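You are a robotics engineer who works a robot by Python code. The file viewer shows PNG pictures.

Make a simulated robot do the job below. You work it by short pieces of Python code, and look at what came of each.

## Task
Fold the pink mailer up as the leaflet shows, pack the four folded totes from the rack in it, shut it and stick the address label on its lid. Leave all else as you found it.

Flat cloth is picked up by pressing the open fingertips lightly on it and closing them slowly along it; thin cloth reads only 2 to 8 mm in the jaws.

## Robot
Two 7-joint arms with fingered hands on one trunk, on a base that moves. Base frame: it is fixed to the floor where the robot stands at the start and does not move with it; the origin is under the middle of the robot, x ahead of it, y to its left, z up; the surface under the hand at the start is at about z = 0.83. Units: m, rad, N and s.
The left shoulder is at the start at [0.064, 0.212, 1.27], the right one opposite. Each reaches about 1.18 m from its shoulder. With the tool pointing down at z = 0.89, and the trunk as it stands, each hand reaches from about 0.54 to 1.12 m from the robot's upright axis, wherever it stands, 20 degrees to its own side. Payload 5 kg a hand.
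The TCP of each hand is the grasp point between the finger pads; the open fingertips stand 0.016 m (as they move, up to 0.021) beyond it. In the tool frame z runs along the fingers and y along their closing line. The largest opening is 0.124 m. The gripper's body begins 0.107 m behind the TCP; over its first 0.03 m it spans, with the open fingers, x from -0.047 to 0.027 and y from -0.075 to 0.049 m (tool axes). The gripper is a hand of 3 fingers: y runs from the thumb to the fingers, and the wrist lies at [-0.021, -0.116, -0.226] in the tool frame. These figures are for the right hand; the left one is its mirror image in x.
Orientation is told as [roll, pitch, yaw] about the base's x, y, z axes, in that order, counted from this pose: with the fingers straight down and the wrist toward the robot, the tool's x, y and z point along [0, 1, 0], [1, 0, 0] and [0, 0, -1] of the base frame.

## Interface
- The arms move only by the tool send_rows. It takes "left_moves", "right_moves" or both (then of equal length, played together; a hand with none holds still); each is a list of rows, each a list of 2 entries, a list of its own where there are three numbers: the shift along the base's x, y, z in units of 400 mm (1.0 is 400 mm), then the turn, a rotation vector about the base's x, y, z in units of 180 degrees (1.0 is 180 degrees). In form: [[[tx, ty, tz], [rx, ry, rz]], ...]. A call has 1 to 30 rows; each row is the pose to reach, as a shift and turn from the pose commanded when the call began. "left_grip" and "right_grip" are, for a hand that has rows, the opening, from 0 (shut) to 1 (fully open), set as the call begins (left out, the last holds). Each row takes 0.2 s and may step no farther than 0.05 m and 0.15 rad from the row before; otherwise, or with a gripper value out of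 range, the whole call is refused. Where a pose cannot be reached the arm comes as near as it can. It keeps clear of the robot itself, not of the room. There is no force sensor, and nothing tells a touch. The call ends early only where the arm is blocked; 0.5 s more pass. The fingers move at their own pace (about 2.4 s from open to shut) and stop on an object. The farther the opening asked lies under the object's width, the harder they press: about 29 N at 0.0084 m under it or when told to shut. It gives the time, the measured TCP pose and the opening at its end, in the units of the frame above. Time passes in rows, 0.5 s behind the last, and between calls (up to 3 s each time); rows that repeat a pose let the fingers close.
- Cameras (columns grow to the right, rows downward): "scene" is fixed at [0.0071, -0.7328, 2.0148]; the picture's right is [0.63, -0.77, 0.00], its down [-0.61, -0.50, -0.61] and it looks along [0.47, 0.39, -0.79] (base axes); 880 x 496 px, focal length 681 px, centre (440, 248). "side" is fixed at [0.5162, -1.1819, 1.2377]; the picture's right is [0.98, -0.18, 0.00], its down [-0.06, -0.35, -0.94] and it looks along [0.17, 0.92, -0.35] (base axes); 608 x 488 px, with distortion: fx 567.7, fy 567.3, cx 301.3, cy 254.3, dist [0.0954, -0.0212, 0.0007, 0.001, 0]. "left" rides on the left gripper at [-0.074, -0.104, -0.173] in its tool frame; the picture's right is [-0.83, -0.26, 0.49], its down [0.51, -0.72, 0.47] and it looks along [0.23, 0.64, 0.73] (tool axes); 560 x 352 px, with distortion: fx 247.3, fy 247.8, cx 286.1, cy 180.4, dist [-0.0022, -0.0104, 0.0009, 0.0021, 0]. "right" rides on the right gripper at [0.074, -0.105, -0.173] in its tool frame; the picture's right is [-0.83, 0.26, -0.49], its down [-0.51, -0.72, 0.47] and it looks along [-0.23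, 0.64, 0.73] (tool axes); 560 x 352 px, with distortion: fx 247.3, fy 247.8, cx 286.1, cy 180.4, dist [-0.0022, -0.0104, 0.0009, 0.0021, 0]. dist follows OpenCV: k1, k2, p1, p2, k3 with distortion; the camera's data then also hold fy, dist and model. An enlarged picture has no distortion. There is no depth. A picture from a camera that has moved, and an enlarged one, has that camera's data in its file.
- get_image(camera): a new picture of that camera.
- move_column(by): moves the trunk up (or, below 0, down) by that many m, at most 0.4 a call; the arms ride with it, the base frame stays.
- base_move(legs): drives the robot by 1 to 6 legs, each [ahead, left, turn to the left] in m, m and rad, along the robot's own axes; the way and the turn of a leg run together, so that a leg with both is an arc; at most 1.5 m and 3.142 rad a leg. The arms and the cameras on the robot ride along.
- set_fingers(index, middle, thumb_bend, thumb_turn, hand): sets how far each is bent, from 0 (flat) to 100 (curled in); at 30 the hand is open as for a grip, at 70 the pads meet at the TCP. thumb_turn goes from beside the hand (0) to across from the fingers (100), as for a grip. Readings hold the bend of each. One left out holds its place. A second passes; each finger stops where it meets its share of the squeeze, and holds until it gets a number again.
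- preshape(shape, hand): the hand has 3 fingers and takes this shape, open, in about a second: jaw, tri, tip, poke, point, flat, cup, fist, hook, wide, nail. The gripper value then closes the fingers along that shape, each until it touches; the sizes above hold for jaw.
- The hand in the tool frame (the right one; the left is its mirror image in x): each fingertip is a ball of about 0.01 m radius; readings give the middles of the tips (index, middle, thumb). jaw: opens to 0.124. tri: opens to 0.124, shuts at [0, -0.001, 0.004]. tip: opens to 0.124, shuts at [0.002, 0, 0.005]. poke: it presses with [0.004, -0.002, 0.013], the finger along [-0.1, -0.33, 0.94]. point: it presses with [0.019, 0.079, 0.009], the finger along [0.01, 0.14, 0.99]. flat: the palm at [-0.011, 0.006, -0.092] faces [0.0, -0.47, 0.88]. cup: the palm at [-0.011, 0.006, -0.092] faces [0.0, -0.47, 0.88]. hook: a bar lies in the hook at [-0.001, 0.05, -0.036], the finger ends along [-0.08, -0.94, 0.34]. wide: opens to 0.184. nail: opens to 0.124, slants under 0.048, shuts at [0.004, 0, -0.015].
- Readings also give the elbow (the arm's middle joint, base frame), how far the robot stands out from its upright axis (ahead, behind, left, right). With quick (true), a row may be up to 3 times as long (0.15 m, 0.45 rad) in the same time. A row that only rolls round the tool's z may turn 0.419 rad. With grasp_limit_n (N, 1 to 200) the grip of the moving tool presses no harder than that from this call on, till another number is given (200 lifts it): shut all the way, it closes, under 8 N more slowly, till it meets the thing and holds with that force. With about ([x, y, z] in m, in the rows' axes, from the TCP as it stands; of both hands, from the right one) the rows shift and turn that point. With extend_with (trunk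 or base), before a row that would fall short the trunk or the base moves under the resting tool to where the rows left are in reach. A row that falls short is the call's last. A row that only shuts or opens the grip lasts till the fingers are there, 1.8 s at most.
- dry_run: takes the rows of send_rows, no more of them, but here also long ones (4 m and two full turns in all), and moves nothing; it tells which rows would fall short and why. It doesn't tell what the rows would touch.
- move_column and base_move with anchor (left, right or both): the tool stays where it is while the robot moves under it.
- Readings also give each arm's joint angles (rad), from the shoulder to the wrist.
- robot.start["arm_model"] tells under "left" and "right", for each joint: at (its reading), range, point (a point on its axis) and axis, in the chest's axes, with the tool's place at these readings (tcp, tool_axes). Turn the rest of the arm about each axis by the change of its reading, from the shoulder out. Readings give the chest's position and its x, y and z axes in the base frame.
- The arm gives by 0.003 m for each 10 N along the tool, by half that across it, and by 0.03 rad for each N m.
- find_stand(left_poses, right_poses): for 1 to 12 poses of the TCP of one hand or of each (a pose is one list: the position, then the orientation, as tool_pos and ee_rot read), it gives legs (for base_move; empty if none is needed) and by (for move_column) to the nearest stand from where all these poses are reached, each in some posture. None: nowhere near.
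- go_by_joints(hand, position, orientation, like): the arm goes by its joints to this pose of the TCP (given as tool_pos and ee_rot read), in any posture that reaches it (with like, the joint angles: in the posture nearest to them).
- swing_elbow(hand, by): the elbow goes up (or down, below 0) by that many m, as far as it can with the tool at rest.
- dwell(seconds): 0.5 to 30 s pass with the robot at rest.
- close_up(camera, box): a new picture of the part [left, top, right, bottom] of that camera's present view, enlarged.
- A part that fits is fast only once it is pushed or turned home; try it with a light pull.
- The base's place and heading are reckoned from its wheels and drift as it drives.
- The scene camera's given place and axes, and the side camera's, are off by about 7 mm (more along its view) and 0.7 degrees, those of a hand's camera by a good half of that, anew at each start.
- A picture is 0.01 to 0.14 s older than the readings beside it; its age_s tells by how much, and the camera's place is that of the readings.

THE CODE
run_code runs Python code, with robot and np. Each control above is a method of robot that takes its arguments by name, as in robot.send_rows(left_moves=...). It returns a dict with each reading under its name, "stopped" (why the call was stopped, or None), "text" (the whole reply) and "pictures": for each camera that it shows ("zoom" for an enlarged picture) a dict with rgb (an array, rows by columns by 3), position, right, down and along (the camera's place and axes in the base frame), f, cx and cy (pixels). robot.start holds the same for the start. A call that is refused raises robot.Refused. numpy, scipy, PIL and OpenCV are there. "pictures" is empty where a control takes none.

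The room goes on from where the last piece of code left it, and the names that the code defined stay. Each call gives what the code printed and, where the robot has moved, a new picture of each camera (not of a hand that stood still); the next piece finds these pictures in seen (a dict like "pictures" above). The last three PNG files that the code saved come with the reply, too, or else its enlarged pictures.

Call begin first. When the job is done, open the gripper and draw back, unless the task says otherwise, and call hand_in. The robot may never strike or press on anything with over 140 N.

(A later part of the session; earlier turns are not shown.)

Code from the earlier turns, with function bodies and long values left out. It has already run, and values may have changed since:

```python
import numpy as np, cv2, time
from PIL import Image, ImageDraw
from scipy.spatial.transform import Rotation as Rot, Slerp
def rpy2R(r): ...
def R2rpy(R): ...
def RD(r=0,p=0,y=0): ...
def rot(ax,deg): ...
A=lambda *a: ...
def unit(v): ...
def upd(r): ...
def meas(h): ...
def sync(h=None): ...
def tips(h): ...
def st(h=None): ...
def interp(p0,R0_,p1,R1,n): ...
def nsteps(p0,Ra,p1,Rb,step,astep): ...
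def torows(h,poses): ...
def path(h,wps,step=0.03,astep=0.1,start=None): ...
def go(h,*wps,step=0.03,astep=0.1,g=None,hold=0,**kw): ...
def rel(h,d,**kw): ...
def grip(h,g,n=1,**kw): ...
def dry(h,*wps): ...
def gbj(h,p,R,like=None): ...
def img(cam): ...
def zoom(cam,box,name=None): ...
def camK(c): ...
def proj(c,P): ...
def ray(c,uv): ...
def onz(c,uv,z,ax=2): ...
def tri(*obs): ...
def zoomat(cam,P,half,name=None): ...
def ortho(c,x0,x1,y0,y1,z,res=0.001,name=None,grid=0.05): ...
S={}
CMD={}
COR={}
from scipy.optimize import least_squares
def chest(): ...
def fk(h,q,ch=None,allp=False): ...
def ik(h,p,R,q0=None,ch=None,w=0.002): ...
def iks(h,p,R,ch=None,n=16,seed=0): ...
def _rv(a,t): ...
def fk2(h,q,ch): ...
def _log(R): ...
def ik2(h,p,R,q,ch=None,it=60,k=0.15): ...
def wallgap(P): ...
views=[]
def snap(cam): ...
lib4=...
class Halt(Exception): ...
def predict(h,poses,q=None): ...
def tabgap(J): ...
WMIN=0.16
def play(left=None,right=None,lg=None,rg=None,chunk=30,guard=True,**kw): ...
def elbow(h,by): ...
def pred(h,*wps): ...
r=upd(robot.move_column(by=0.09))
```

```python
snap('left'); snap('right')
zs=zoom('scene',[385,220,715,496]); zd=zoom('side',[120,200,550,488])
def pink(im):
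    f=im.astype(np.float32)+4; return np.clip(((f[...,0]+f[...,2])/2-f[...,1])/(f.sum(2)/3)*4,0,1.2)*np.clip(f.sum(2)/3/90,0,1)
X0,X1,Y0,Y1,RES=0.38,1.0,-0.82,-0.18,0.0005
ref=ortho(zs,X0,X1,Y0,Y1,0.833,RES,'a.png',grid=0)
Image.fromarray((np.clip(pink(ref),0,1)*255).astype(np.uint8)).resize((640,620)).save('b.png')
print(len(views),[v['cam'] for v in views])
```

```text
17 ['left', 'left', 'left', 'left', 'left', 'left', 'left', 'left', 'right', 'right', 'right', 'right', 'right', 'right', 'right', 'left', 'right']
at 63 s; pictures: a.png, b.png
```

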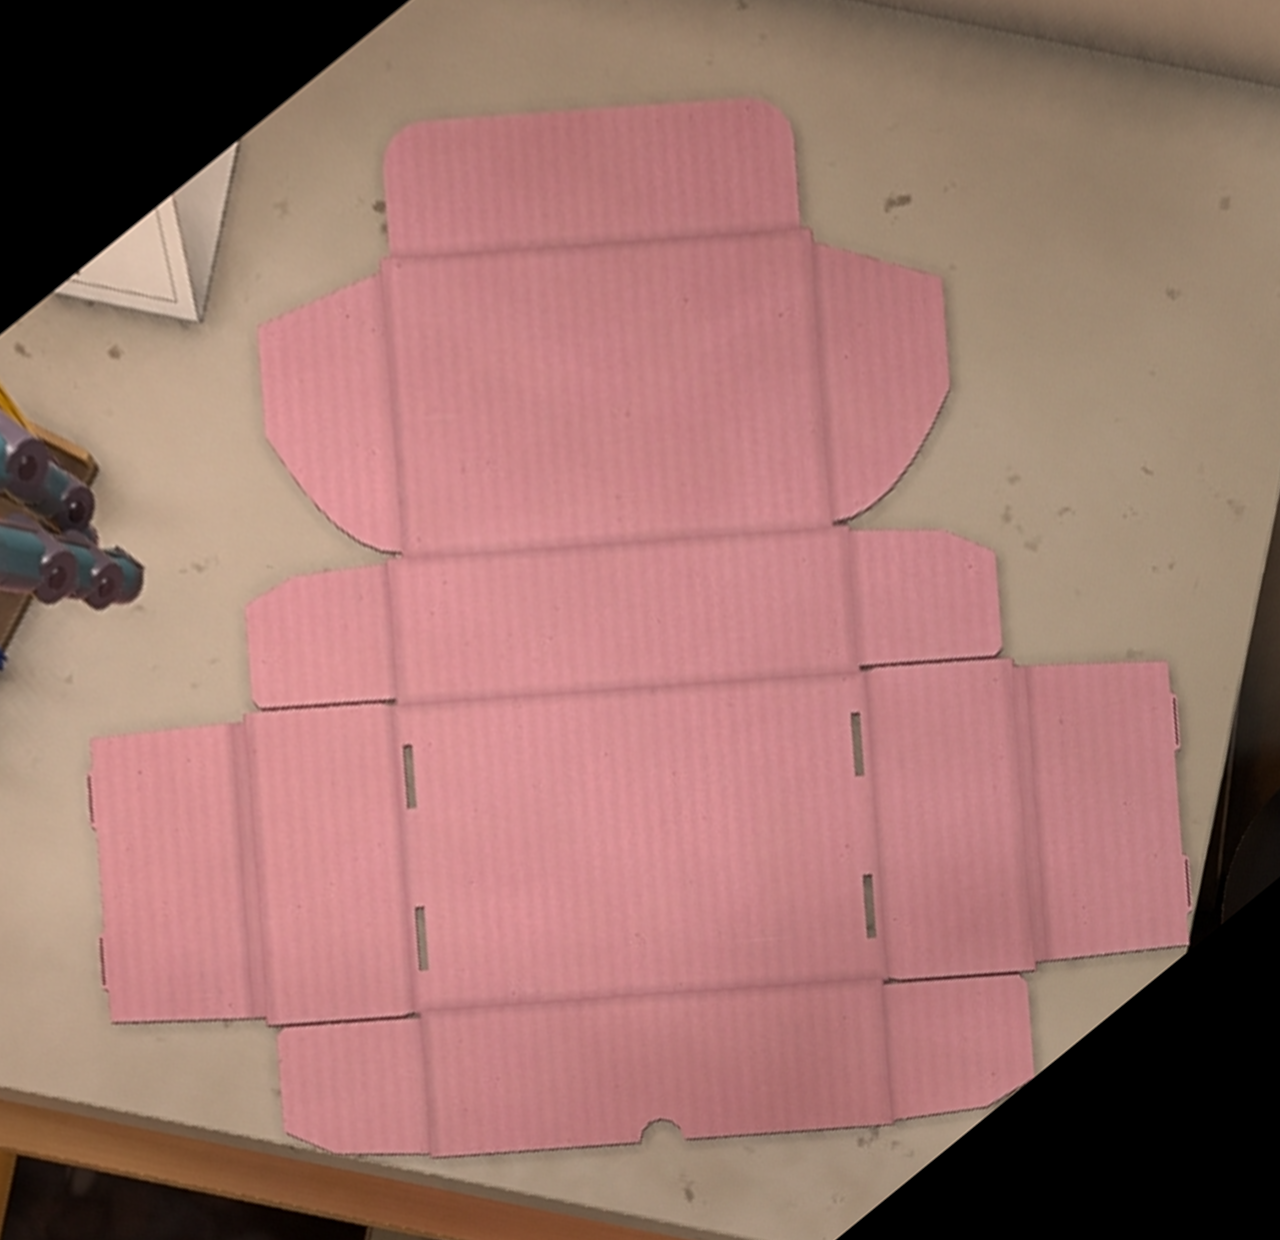

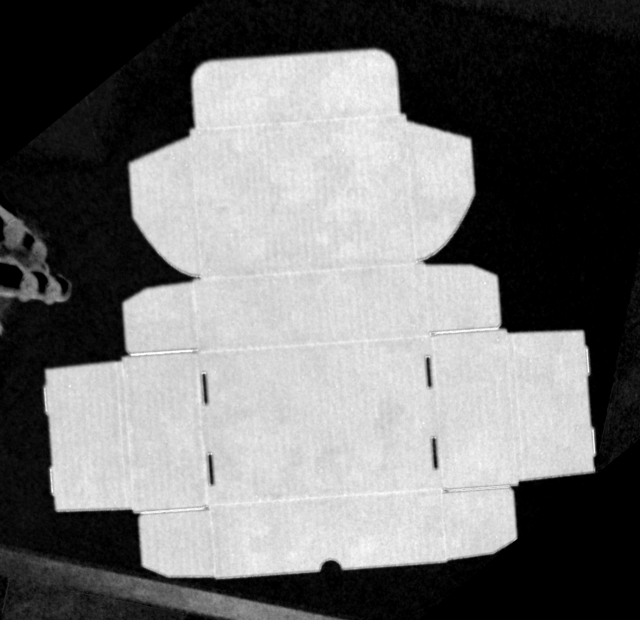

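```python
def pink2(im):
    f=im.astype(np.float32); return np.clip(((f[...,0]+f[...,2])/2-f[...,1]),-3,40)
LM=[(408,776),(420,938),(857,744),(869,905),(662,1125),(395,130),(780,108),(260,327),(941,277),(247,602),(995,550),(92,738),(1168,663),(113,1021),(1186,945),(285,1135),(395,555),(838,524),(250,712),(1005,658),(272,1026),(1028,974),(385,265),(812,236)]
def px2w(u): return A(X1-u[1]*RES,Y1-u[0]*RES)
refp=pink2(ref)
allv=views+[zs,zd]
def match(v,z,sr):
    o=pink2(ortho(v,X0,X1,Y0,Y1,z,RES,grid=0)); out={}; H,W=v['rgb'].shape[:2]
    for i,(u,w) in enumerate(LM):
        h=44; T=refp[w-h:w+h,u-h:u+h]
        a0,b0=max(0,w-h-sr),max(0,u-h-sr); I=o[a0:w+h+sr,b0:u+h+sr]
        m=cv2.matchTemplate(cv2.GaussianBlur(I,(0,0),2),cv2.GaussianBlur(T,(0,0),2),cv2.TM_CCOEFF_NORMED); _,mx,_,l=cv2.minMaxLoc(m)
        if mx>0.93 or (i<4 and mx>0.8):
            if 0<l[0]<m.shape[1]-1 and 0<l[1]<m.shape[0]-1:
                P=np.r_[px2w((l[0]+b0+h,l[1]+a0+h)),z]; uv=proj(v,P)[0]
                if 10<uv[0]<W-10 and 10<uv[1]<H-10: out[i]=uv
    return out
def bundle(obs):
    cams=['left','right','scene','side']; L0=np.array([px2w(u) for u in LM])
    def f(x):
        for j,c in enumerate(cams): COR[c]=x[6*j:6*j+6]
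        z=x[24]; L=x[25:].reshape(-1,2); r=[]
        for v,o in zip(allv,obs):
            if not o: continue
            ids=list(o); P=np.c_[L[ids],np.full(len(ids),z)]
            d=np.linalg.norm(P-v['position'],axis=1)
            r.append(((proj(v,P)-np.array([o[i] for i in ids]))*(d/v['f'])[:,None]*1000).ravel()*(2 if v['cam'] in('scene','side') else 1))
        pr=[x[0:3]/0.004,x[3:6]/0.007,x[6:9]/0.004,x[9:12]/0.007,x[12:15]/0.015,x[15:18]/0.015,x[18:21]/0.015,x[21:24]/0.015,(L-L0).ravel()/0.05]
        return np.concatenate(r+pr)
    s=least_squares(f,np.r_[np.zeros(24),0.833,L0.ravel()],loss='soft_l1',x_scale=0.001); r=f(s.x)
    return s.x,r
COR.clear()
obs=[match(v,0.833,50) for v in allv]; print([len(o) for o in obs])
x,r=bundle(obs); print('z',x[24],'med res mm',np.median(np.abs(r)),np.percentile(np.abs(r),90)); print(COR)
obs=[match(v,x[24],40) for v in allv]; print([len(o) for o in obs])
x,r=bundle(obs); print('z',x[24],'med res mm',np.median(np.abs(r)),np.percentile(np.abs(r),90)); print(COR)
LW=x[25:].reshape(-1,2); print(LW[:5])
```

```text
[18, 14, 13, 12, 12, 13, 7, 20, 11, 14, 16, 17, 14, 8, 12, 21, 15, 23, 23]
z 0.8327091382457691 med res mm 0.5270138996037297 1.6125146798030512
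{'left': array([-0.0009, -0.0076,  0.0021,  0.0007, -0.0022,  0.0025]), 'right': array([ 0.0052, -0.0017,  0.0006,  0.008 ,  0.0066,  0.0043]), 'scene': array([ 0.01  , -0.0079,  0.013 ,  0.0054,  0.003 ,  0.0057]), 'side': array([ 0.0053,  0.0017,  0.0081, -0.0045, -0.0049, -0.0026])}
[18, 14, 13, 12, 12, 13, 7, 19, 11, 14, 16, 17, 14, 8, 12, 20, 15, 23, 23]
z 0.8324817694070117 med res mm 0.49932675880932 1.6338191128436446
{'left': array([-0.0009, -0.0073,  0.0022,  0.0004, -0.0026,  0.0026]), 'right': array([ 0.0052, -0.0017,  0.0005,  0.0085,  0.0068,  0.0041]), 'scene': array([ 0.0117, -0.0089,  0.0123,  0.006 ,  0.0043,  0.005 ]), 'side': array([ 0.005 ,  0.0025,  0.0084, -0.0051, -0.005 , -0.0025])}
[[ 0.6186 -0.3863]
 [ 0.5384 -0.3929]
 [ 0.6364 -0.6092]
 [ 0.5564 -0.6157]
 [ 0.4464 -0.5132]]
at 63 s; pictures: none, as the robot has not moved
```

```python
import pickle; pickle.dump(COR,open('cor.pkl','wb'))
lib5=r'''
ZT=0.8295
class Fr:
    def __init__(s,x,y,deg,z=ZT): s.o=A(x,y,z); s.deg=deg; s.R=rot('z',deg)
    def w(s,*p):
        p=np.array(p[0] if len(p)==1 else p,float); return s.o+p@s.R.T
    def l(s,P): return (np.array(P,float)-s.o)@s.R
    def RD(s,r=0,p=0,y=0): return s.R@RD(r,p,y)
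    def __repr__(s): return 'Fr(%.4f,%.4f,%.2f)'%(s.o[0],s.o[1],s.deg)
def orthoF(c,F,a0,a1,b0,b1,z,res=0.0005,name=None,grid=0.02):
    xs=np.arange(a1,a0,-res); ys=np.arange(b1,b0,-res)
    X,Y=np.meshgrid(xs,ys,indexing='ij'); P=F.w(np.c_[X.ravel(),Y.ravel(),np.full(X.size,z)])
    uv=proj(c,P).reshape(len(xs),len(ys),2).astype(np.float32)
    o=cv2.remap(np.ascontiguousarray(c['rgb']),uv[...,0],uv[...,1],cv2.INTER_CUBIC)
    if grid:
        for x in np.arange(np.ceil(a0/grid)*grid,a1,grid):
            r=int(round((a1-x)/res)); cv2.line(o,(0,r),(8,r),(0,255,255),1); cv2.putText(o,'%d'%round(x*1000),(10,r+4),0,0.4,(0,255,255),1)
            for y in np.arange(np.ceil(b0/grid)*grid,b1,grid): cv2.circle(o,(int(round((b1-y)/res)),r),1,(0,80,255),-1)
        for y in np.arange(np.ceil(b0/grid)*grid,b1,grid):
            r=int(round((b1-y)/res)); cv2.line(o,(r,0),(r,8),(0,255,255),1); cv2.putText(o,'%d'%round(y*1000),(r-14,20),0,0.35,(0,255,255),1)
    if name: Image.fromarray(o).save(name)
    return o
'''
open('lib5.py','w').write(lib5); exec(lib5)
B=Fr(0.5875,-0.501,4.6)
print((B.l(np.c_[LW,np.full(len(LW),0.8325)])*1000).round(1).tolist())
orthoF(zs,B,-0.16,0.38,-0.02,0.29,0.003,0.0005,'a.png')
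zoom('right',[220,270,330,352],'b.png')
zoom('right',[270,130,370,200],'c.png');
```

```text
[[40.2, 111.9, 3.0], [-40.3, 111.7, 3.0], [40.1, -111.8, 3.0], [-40.1, -111.8, 3.0], [-141.6, -0.9, 3.0], [359.4, 94.1, 3.0], [356.6, -96.9, 3.0], [267.2, 168.5, 3.0], [267.5, -170.5, 3.0], [132.1, 184.8, 3.0], [130.7, -187.3, 3.0], [70.0, 266.3, 3.0], [68.4, -269.1, 3.0], [-70.3, 266.7, 3.0], [-71.5, -268.4, 3.0], [-132.8, 186.1, 3.0], [149.6, 109.8, 3.0], [149.6, -109.6, 3.0], [77.3, 187.6, 3.0], [77.2, -188.2, 3.0], [-78.7, 188.4, 3.0], [-79.9, -188.2, 3.0], [293.1, 104.2, 3.0], [292.8, -108.1, 3.0]]
at 63 s; pictures: a.png, b.png, c.png
```

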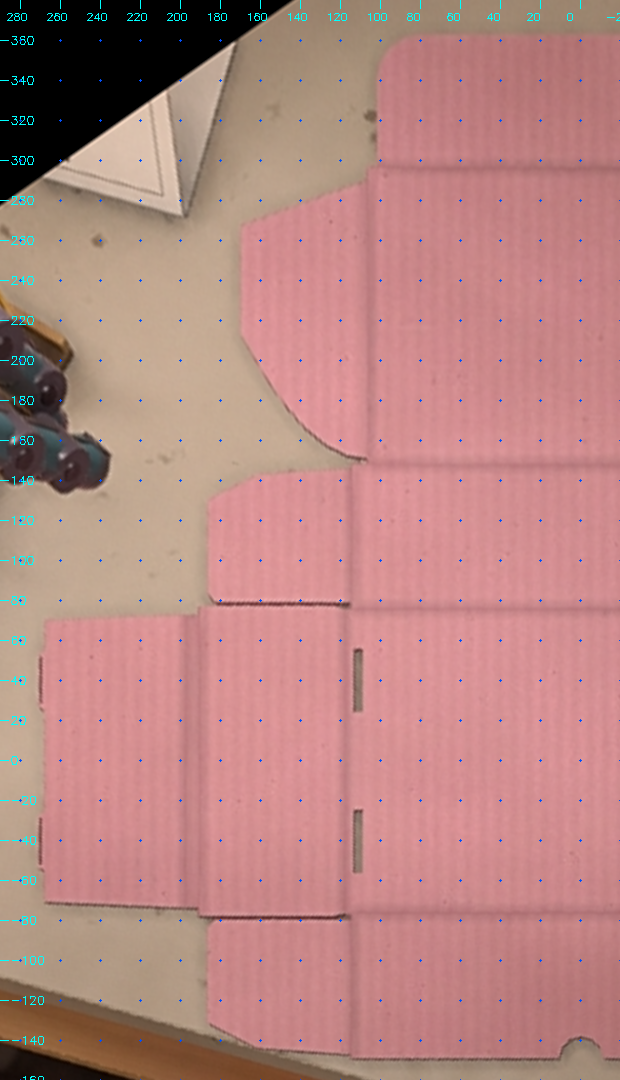

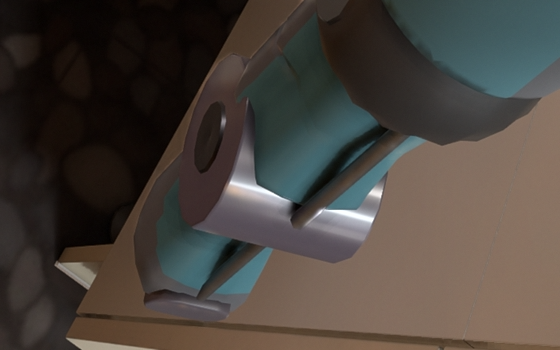

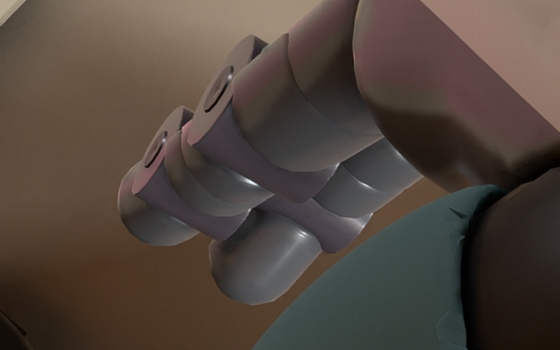

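```python
p=A(0.50,-0.82,1.02); R=RD(0,0,-10)
q,e,m,J=ik2('right',p,R,[0.3,1.0,0.6,1.6,1.0,-1.0,0]); print(q,e,m,J[3])
gbj('right',p,R,like=q); st('right')
def shape(h,s):
    r=upd(robot.preshape(shape=s,hand=h)); return r
def fing(h,**k):
    r=upd(robot.set_fingers(hand=h,**{a:float(b) for a,b in k.items()})); return r
ims=[]
def rec(lbl):
    print(lbl,S['right_bend'],S['right_finger_gap'],S['right_fingertips'])
    z=zoomat('side',meas('right')[0]+A(0,0,0.045),170); im=Image.fromarray(z['rgb']); ImageDraw.Draw(im).text((5,5),lbl); ims.append(im)
rec('jaw')
shape('right','nail'); rec('nail open')
grip('right',0.36); rec('nail .36')
grip('right',0.1); rec('nail .1')
def tile(ims,name,nc=2):
    ims=[Image.fromarray(i) if isinstance(i,np.ndarray) else i for i in ims]
    w=max(i.width for i in ims);h=max(i.height for i in ims); o=Image.new('RGB',(w*nc,h*((len(ims)+nc-1)//nc)))
    for k,i in enumerate(ims): o.paste(i,(w*(k%nc),h*(k//nc)))
    o.save(name)
tile(ims,'a.png')
```

```text
[ 0.9829  0.9537 -0.7706  1.6025  0.9344 -1.1242  0.3908] 3.7382158464897064e-16 0.8829535573511138 [-0.0549 -0.8672  1.19  ]
right pos [ 0.5006 -0.8206  1.0209] rpy [ -0.1   0.1 -10.1] gap 0.124 err mm [ 0.6 -0.6  0.9] deg [-0.1  0.1 -0.1] bend [30.0, 30.0, 30.0, 97.0]
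   q [0.963, 0.941, -0.738, 1.602, 0.922, -1.14, 0.38] elb [-0.0569, -0.8662, 1.1847] tips [[0.5718, -0.8241, 1.0155], [0.5685, -0.8486, 1.0158], [0.4293, -0.8079, 1.0184]]
jaw [30.0, 30.0, 30.0, 97.0] 0.124 [[0.0091, 0.0707, 0.0053], [-0.0156, 0.0718, 0.0051], [0.0, -0.0724, 0.0026]]
nail open [31.0, 90.0, 30.0, 97.0] 0.1161 [[0.0, 0.0709, 0.0033], [-0.013, -0.0037, -0.0514], [0.0, -0.0724, 0.0026]]
nail .36 [66.0, 93.0, 44.0, 100.0] 0.0463 [[0.0036, 0.0314, -0.0154], [-0.0134, -0.0053, -0.0561], [0.0026, -0.0352, -0.0151]]
nail .1 [73.0, 93.0, 50.0, 100.0] 0.0124 [[0.005, 0.0156, -0.015], [-0.0124, -0.004, -0.0574], [0.0029, -0.0179, -0.0173]]
at 74 s; pictures: scene, right, left, side, a.png
```

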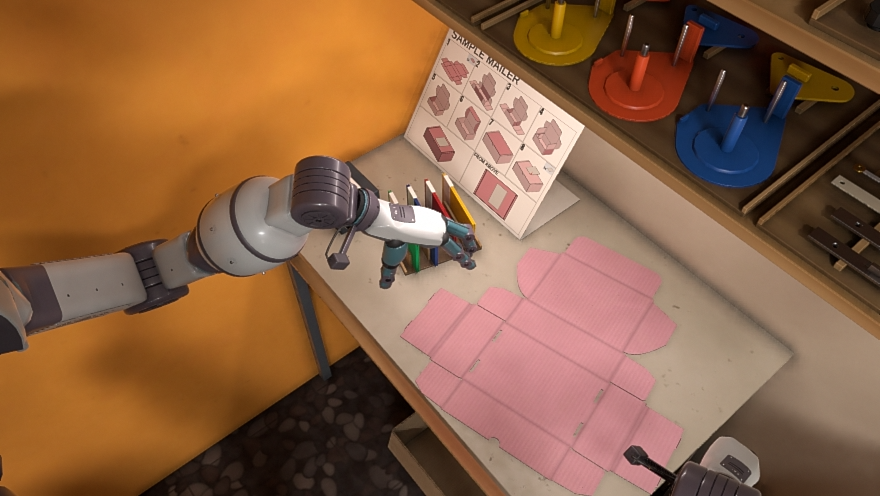

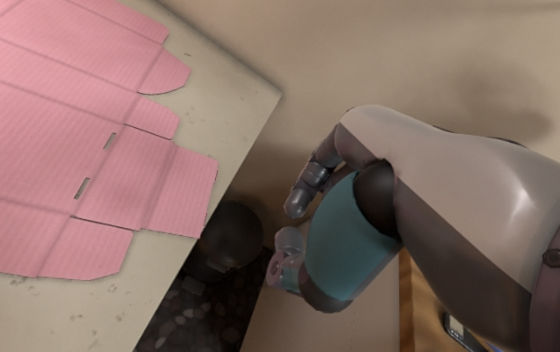

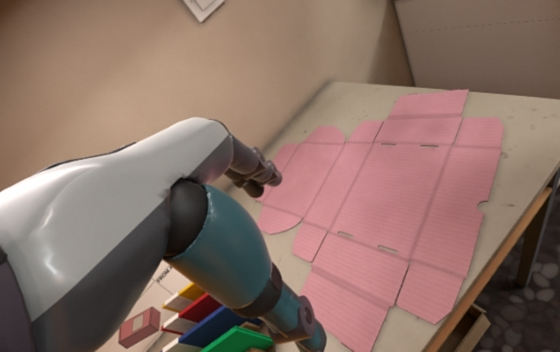

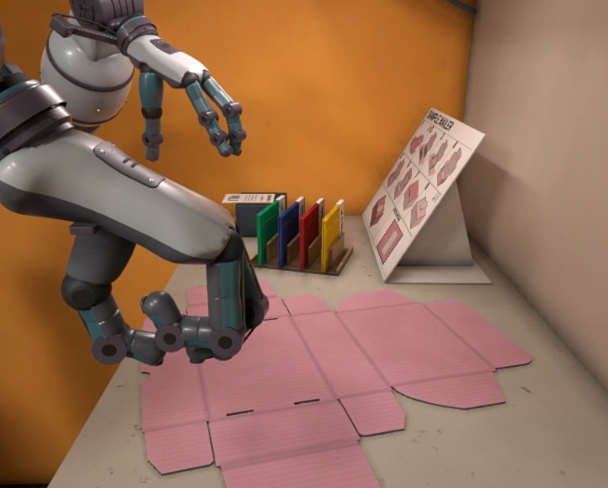

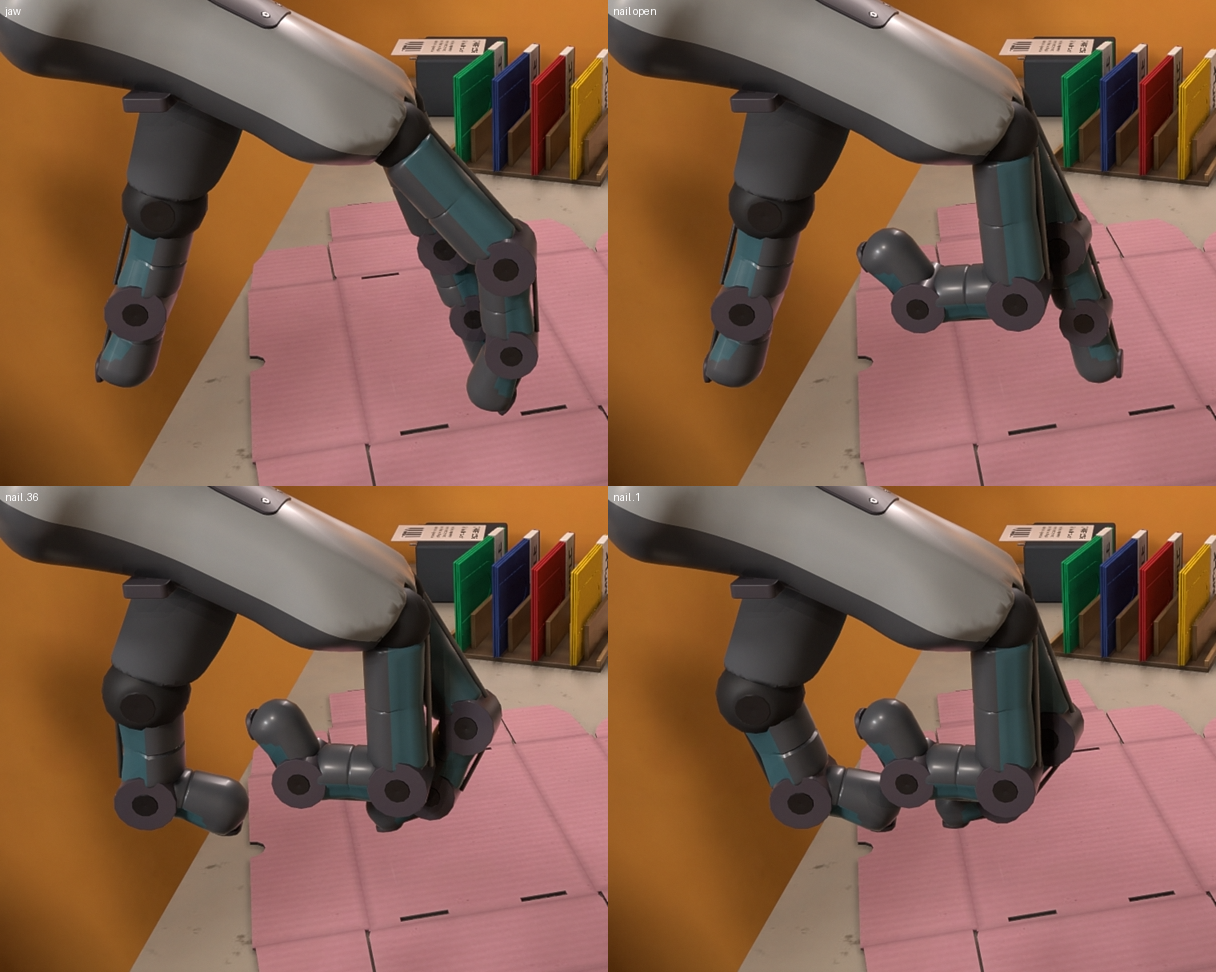

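```python
ims=[];HZ={}
def rec(lbl):
    print(lbl,S['right_bend'],S['right_finger_gap'],S['right_fingertips'])
    z=zoomat('side',meas('right')[0]+A(0,0,0.045),170); im=Image.fromarray(z['rgb']); ImageDraw.Draw(im).text((5,5),lbl); ims.append(im); HZ[lbl]=(z,meas('right'))
grip('right',0.36); fing('right',index=10,middle=10); rec('nail thumb, fingers 10')
shape('right','jaw'); grip('right',1.0); rec('jaw')
grip('right',0.05); rec('jaw shut')
shape('right','point'); rec('point')
shape('right','poke'); rec('poke')
shape('right','flat'); rec('flat')
tile(ims,'a.png')
```

```text
nail thumb, fingers 10 [39.0, 77.0, 47.0, 100.0] 0.0817 [[0.0109, 0.0633, -0.0075], [-0.0144, 0.0126, -0.0259], [0.0025, -0.0328, -0.017]]
jaw [31.0, 30.0, 33.0, 97.0] 0.1167 [[0.0084, 0.0713, 0.0038], [-0.016, 0.0721, 0.0057], [0.0001, -0.0723, 0.0019]]
jaw shut [69.0, 68.0, 68.0, 100.0] 0.0061 [[0.0077, 0.0118, 0.005], [-0.0149, 0.0124, 0.005], [-0.0003, -0.0141, 0.0042]]
point [27.0, 98.0, 100.0, 66.0] 0.0 [[0.0185, 0.0785, -0.0008], [-0.0136, -0.0096, -0.0657], [0.0246, 0.0421, -0.0341]]
poke [68.0, 92.0, 100.0, 89.0] 0.0 [[0.0041, 0.0048, 0.0057], [-0.0134, -0.004, -0.0542], [0.0175, -0.0013, -0.0417]]
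flat [3.0, 1.0, 34.0, 19.0] 0.0 [[0.0154, 0.1129, -0.0229], [-0.0162, 0.1286, -0.0207], [0.054, 0.0678, -0.0574]]
at 84 s; pictures: scene, right, side, a.png
```

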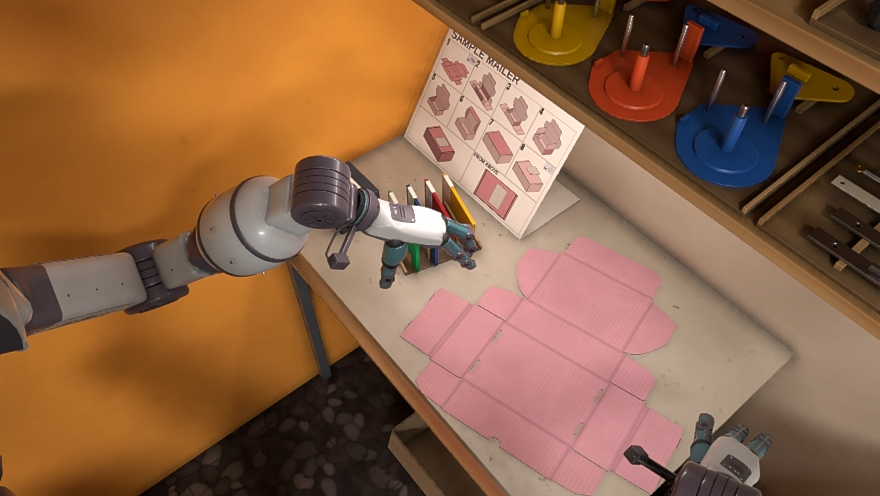

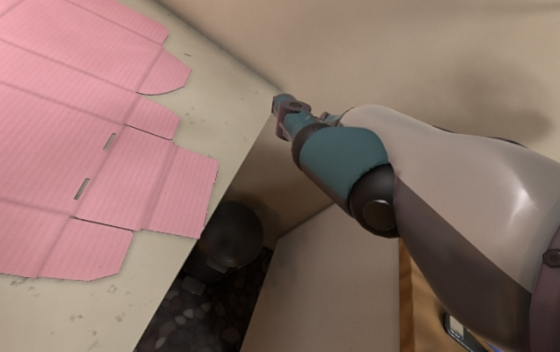

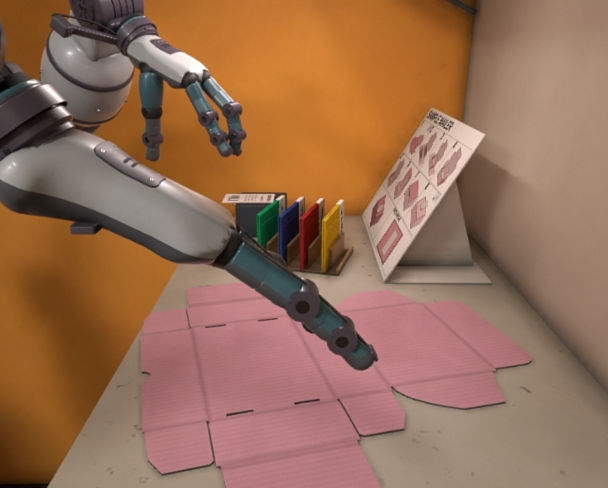

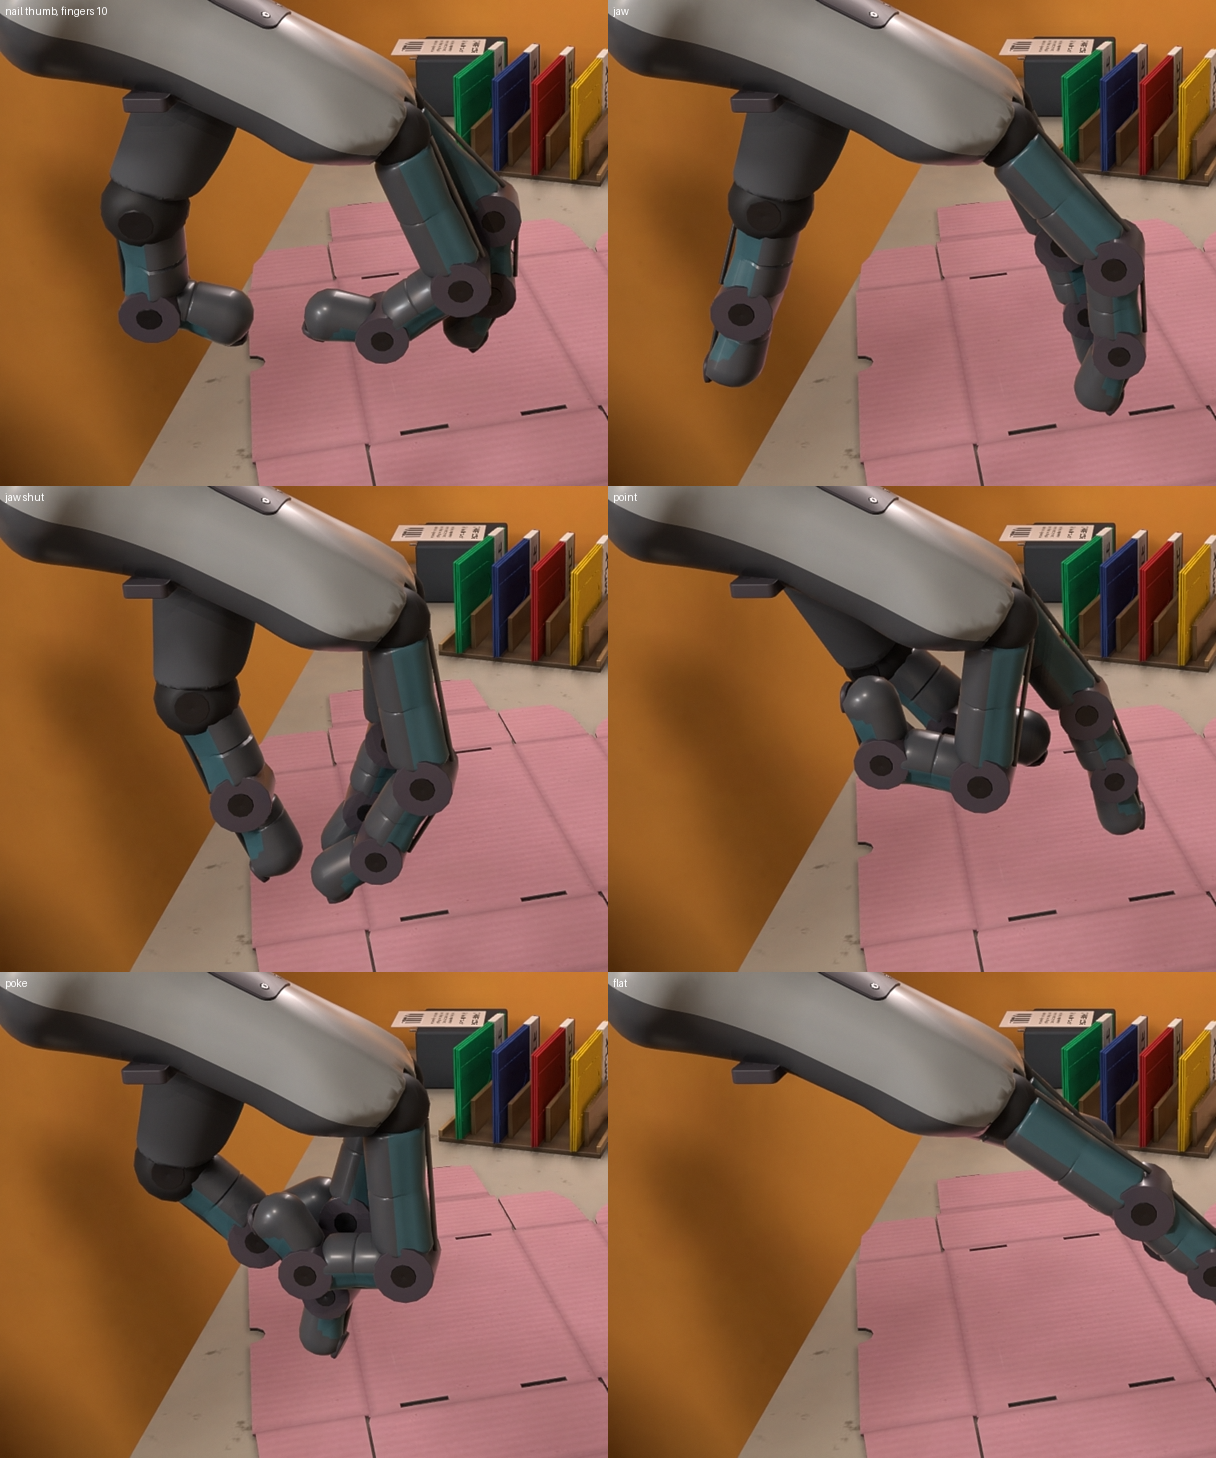

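```python
def intool(lbl,uv,x):
    z,(p,R)=HZ[lbl]; o,D=ray(z,uv); o=R.T@(o-p); D=D@R
    return ((o+D*((x-o[0])/D[:,0])[:,None])*1000).round(0)[:,1:].tolist()
print('jaw mid MCP,PIP,DIP',intool('jaw',[(402,140),(506,270),(511,357)],-0.027),'thumb',intool('jaw',[(156,217),(133,314)],-0.012))
print('shut mid',intool('jaw shut',[(402,140),(422,303),(375,376)],-0.027),'thumb',intool('jaw shut',[(190,221),(240,319)],-0.012))
print('nail thumb',intool('nail thumb, fingers 10',[(137,222),(149,319),(222,314),(245,342),(228,346)],-0.010), intool('nail thumb, fingers 10',[(222,314),(245,342),(228,346)],0.0))
print('body',intool('jaw',[(0,45),(150,100),(290,150),(380,165),(405,90),(250,10)],-0.03))
shape('right','jaw'); grip('right',1.0,n=5)
pred('left',(B.w(0,0.02,0.06),RD(0,0,-45)),(B.w(0,0.02,0.017),RD(0,0,-45)))
```

```text
jaw mid MCP,PIP,DIP [[43.0, -97.0], [77.0, -48.0], [79.0, -13.0]] thumb [[-47.0, -62.0], [-61.0, -23.0]]
shut mid [[43.0, -97.0], [48.0, -35.0], [30.0, -6.0]] thumb [[-36.0, -61.0], [-22.0, -21.0]]
nail thumb [[-55.0, -59.0], [-56.0, -20.0], [-29.0, -22.0], [-21.0, -10.0], [-28.0, -8.0]] [[-32.0, -16.0], [-24.0, -4.0], [-31.0, -2.0]]
body [[-82.0, -130.0], [-37.0, -112.0], [7.0, -94.0], [36.0, -89.0], [45.0, -115.0], [-2.0, -141.0]]
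left max err 0.0000 min margin 0.45 min wall 0.204 min table 0.188 q [ 0.78  0.18 -0.68  1.4   0.44 -1.15  0.13] elb [ 0.236 -0.05   1.004]
at 86 s; pictures: scene, right, side
```

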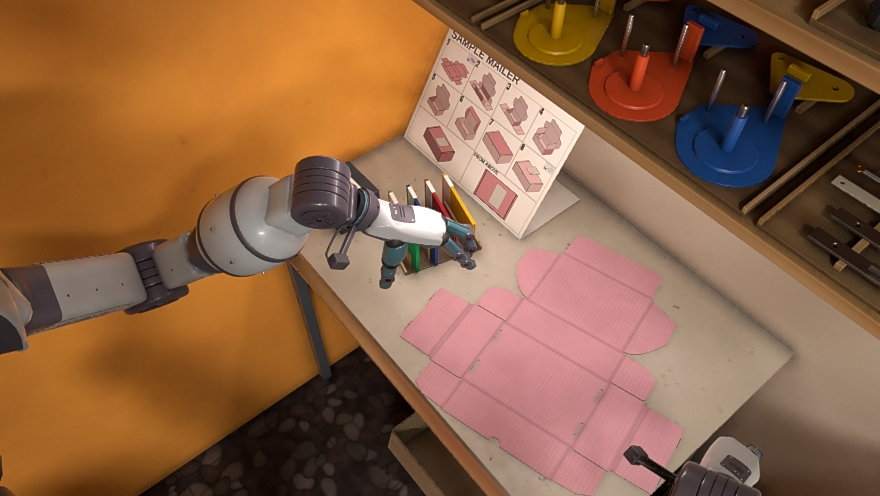

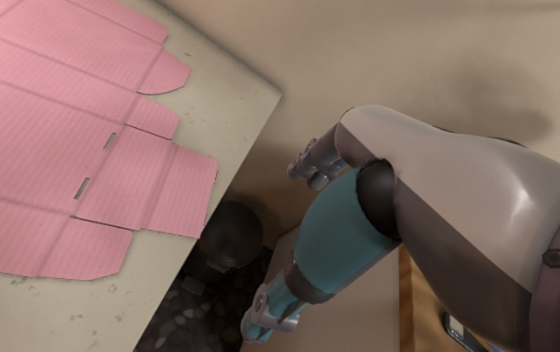

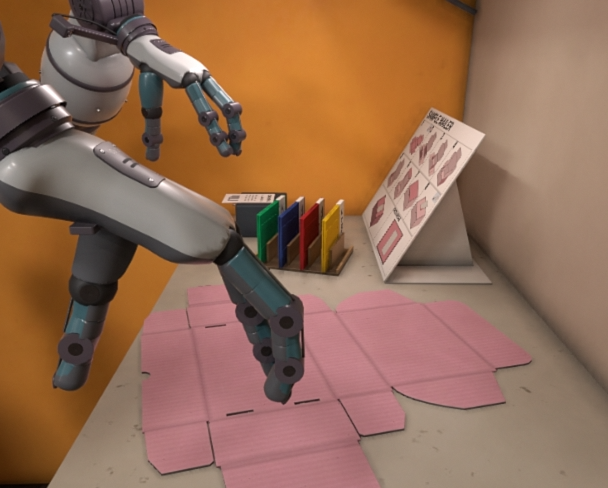

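```python
RL=RD(0,-0.8,-55)
go('left',(B.w(0,0.0,0.06),RL),g=0.85)
go('left',B.w(0,0.0,0.026),step=0.015)
def probe(h,d,n):
    for i in range(n):
        rel(h,d); p,R=meas(h)
        print('cmd',B.l(CMD[h][0])*1000,'err',((p-CMD[h][0])*1000).round(1),np.degrees(Rot.from_matrix(R@CMD[h][1].T).as_rotvec()).round(1),'tipz',(B.l(tips(h))[:,2]*1000).round(1),(np.array(S[h+'_fingertips'])[:,1:]*1000).round(1).ravel())
probe('left',(0,0,-0.0015),7)
```

```text
cmd [ 0.   0.  24.5] err [-0.5  0.5  3.7] [-0.3  0.3 -0. ] tipz [23.8 24.  22.3] [ 62.2   5.4  63.5   5.  -63.7   4.9]
cmd [ 0.  0. 23.] err [ 0.8 -0.5  3.5] [-0.3  0.3 -0. ] tipz [22.1 22.3 20.6] [ 62.2   5.4  63.5   5.  -63.7   4.9]
cmd [ 0.   0.  21.5] err [0.7 0.8 2.7] [-0.3  0.3 -0. ] tipz [19.8 20.  18.3] [ 62.2   5.4  63.5   5.  -63.7   4.9]
cmd [ 0.  0. 20.] err [ 0.9 -0.8  3.9] [-0.3  0.3 -0. ] tipz [19.5 19.7 18. ] [ 62.2   5.4  63.5   5.  -63.7   4.9]
cmd [ 0.   0.  18.5] err [ 1.2 -0.3  4.1] [-0.3  0.3 -0. ] tipz [18.2 18.4 16.7] [ 62.2   5.4  63.5   5.  -63.7   4.9]
cmd [ 0.  0. 17.] err [1.6 0.1 4.4] [-0.3  0.3 -0. ] tipz [17.  17.2 15.5] [ 62.2   5.4  63.5   5.  -63.7   4.9]
cmd [ 0.   0.  15.5] err [-0.1  0.2  3.9] [-0.3  0.3 -0. ] tipz [15.  15.2 13.5] [ 62.2   5.4  63.5   5.  -63.7   4.9]
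at 94 s; pictures: scene, left, side
```

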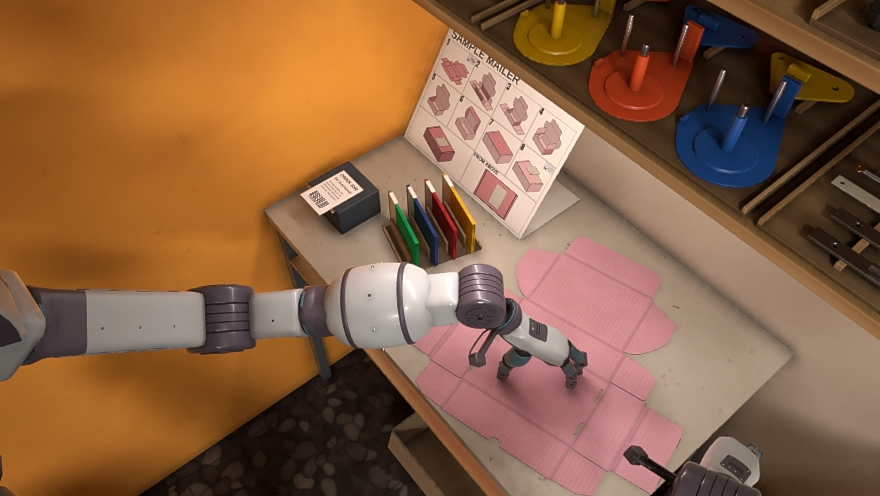

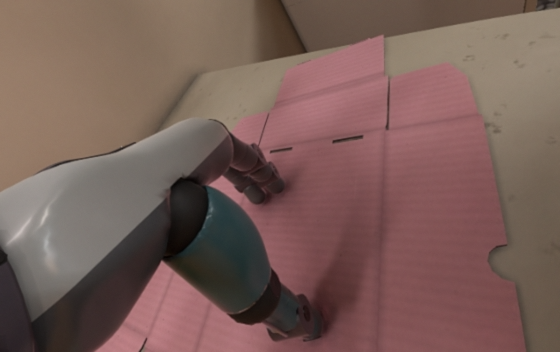

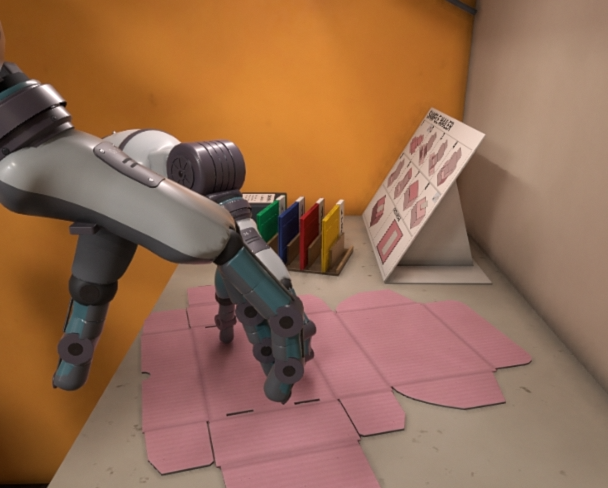

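```python
def trimby(h,dp,dr): CMD[h]=(CMD[h][0]+np.array(dp)/1000,Rot.from_rotvec(np.radians(dr)).as_matrix()@CMD[h][1])
def trim(h,n=4):
    # in free air only: small round trip, mean offset of reading against the command
    E=[];W=[]; p0=CMD[h][0].copy()
    for i in range(n):
        go(h,p0+A(0,0,0.002*((i+1)%2))); p,R=meas(h); E.append(p-CMD[h][0]); W.append(Rot.from_matrix(R@CMD[h][1].T).as_rotvec())
    e=np.mean(E,0)*1000; w=np.degrees(np.mean(W,0)); trimby(h,e,w); print('trim',h,e.round(1),w.round(2))
trimby('left',(0.7,0.1,3.7),(-0.3,0.3,0))
go('left',(B.w(0,0,0.021),RD(0,-0.1,-55)))
probe('left',(0,0,-0.001),6)
```

```text
cmd [ 0.  0. 20.] err [-0.1 -1.1 -0.1] [-0.2 -0.3 -0.1] tipz [14.9 15.4 14.6] [ 62.2   5.4  63.5   5.  -63.7   4.9]
cmd [ 0.  0. 19.] err [ 0.  -1.9  0.6] [-0.2 -0.3 -0.1] tipz [14.6 15.1 14.3] [ 62.2   5.4  63.5   5.  -63.7   4.9]
cmd [ 0.  0. 18.] err [-0.1 -2.   1.3] [-0.3 -0.3 -0.1] tipz [14.4 14.9 13.8] [ 62.2   5.4  63.5   5.  -63.7   4.9]
cmd [ 0.  0. 17.] err [ 0.1 -0.1  1.6] [-0.3 -0.7  0.1] tipz [14.  14.8 12.9] [ 62.2   5.4  63.3   4.7 -63.7   4.9]
cmd [ 0.  0. 16.] err [ 0.2 -0.2  2.9] [-0.4 -0.7  0.1] tipz [14.4 15.1 13. ] [ 62.2   5.4  62.5   4.8 -63.7   4.9]
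cmd [ 0.  0. 15.] err [ 0.2 -0.3  3.8] [-0.6 -0.7  0.1] tipz [14.4 15.1 12.8] [ 62.2   5.4  62.5   4.8 -63.7   4.9]
at 98 s; pictures: scene, side
```

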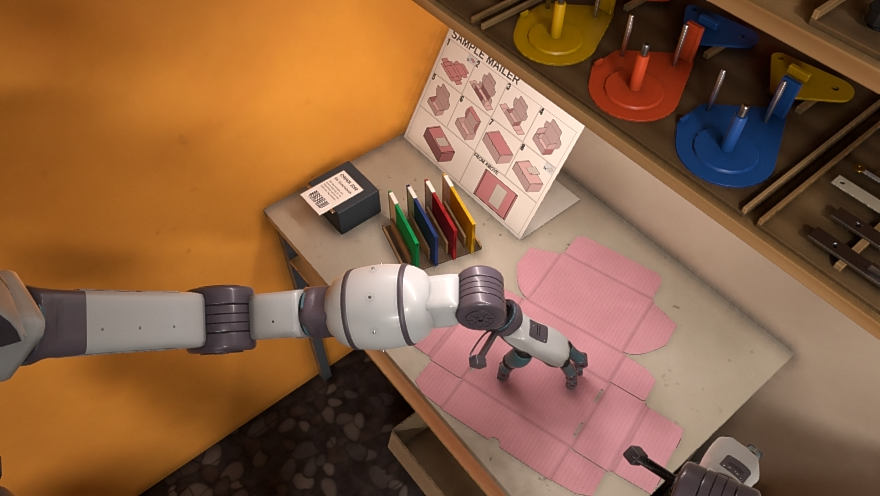

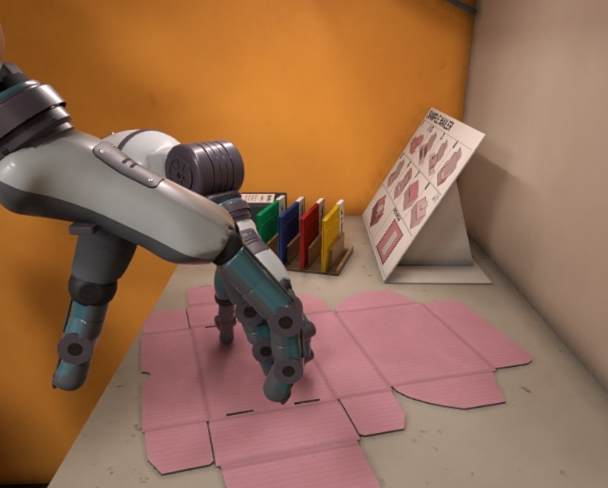

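```python
TB=Fr(0,0,-12.0)
go('left',B.w(0,0,0.0172))
o=TB.w(0.615,-0.36,0); B2=Fr(o[0],o[1],-12.0); print(B2)
dR=rot('z',-16.6)
go('left',(B2.w(0,0,0.0172),dR@CMD['left'][1]),step=0.008,astep=0.03); st('left')
c=zoom('scene',[385,220,715,496]); orthoF(c,B2,-0.2,0.4,-0.3,0.3,0.003,0.0007,'a.png',grid=0.04);
```

```text
Fr(0.5267,-0.4800,-12.00)
left pos [ 0.5266 -0.4801  0.8473] rpy [  0.5  -0.6 -71.6] gap 0.1059 err mm [-0.1 -0.1  0.6] deg [-0.4 -0.6 -0. ] bend [36.0, 36.0, 36.0, 98.0]
   q [0.775, 0.258, -0.737, 1.473, 0.78, -1.154, -0.316] elb [0.2429, -0.0157, 1.0076] tips [[0.539, -0.5416, 0.8425], [0.5619, -0.535, 0.8427], [0.5061, -0.4198, 0.8417]]
at 101 s; pictures: scene, left, side, a.png
```

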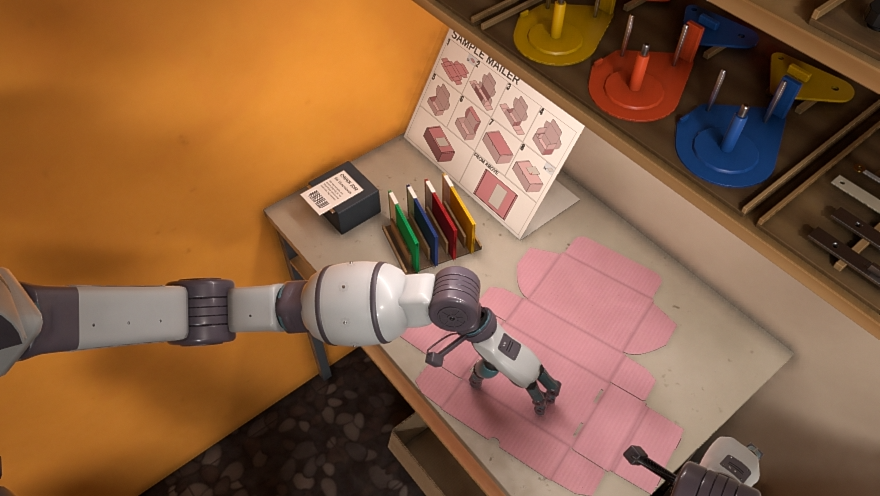

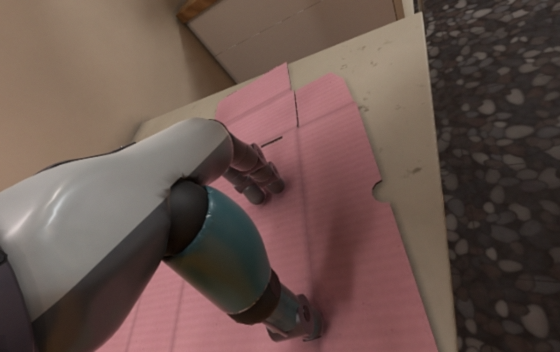

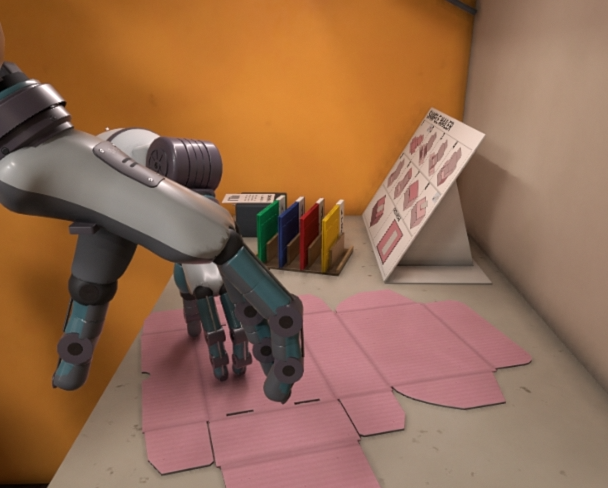

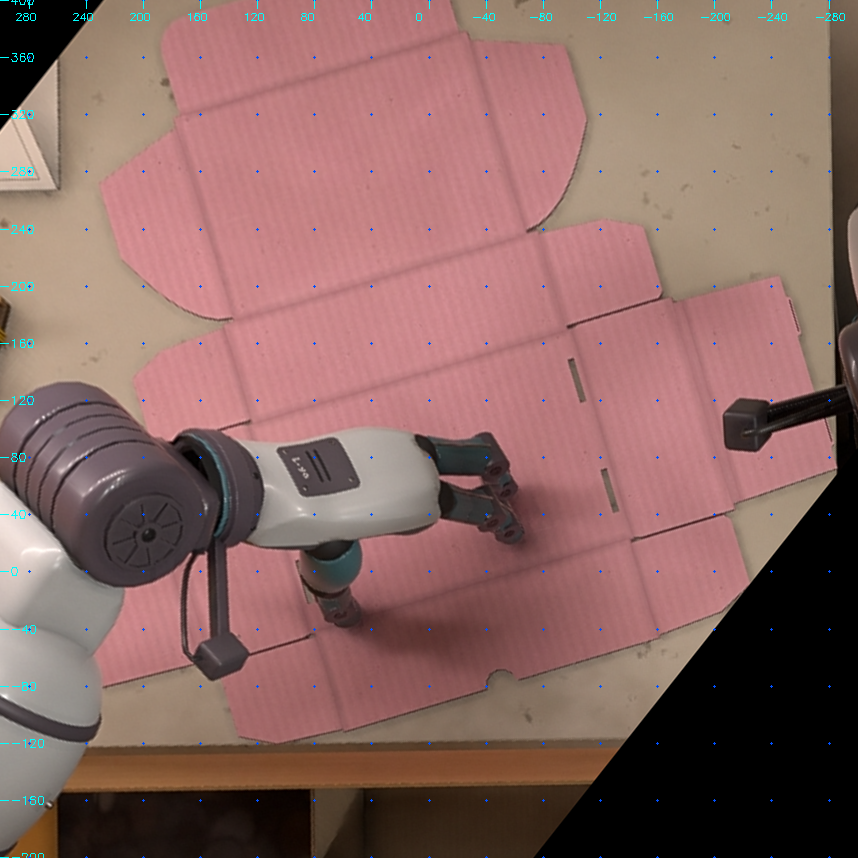

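```python
rel('left',(0,0,0.03))
def dwell(t): return upd(robot.dwell(seconds=t))
shape('left','wide'); dwell(1); print(S['left_bend'],S['left_fingertips'])
fing('left',index=15,middle=15); dwell(0.5); print(S['left_bend'],S['left_fingertips'])
go('right',(A(0.36,-0.80,1.0),RD(0,0,0)))
zoomat('side',meas('left')[0]+A(0,0,0.03),90,'a.png');
```

```text
[15.0, 16.0, 0.0, 100.0] [[-0.009, 0.1003, -0.0188], [0.015, 0.1022, -0.0178], [0.0005, -0.1019, -0.0193]]
[16.0, 16.0, 0.0, 100.0] [[-0.0119, 0.0959, -0.0094], [0.0147, 0.1022, -0.0032], [0.0005, -0.1019, -0.0193]]
at 107 s; pictures: scene, right, left, side, a.png
```

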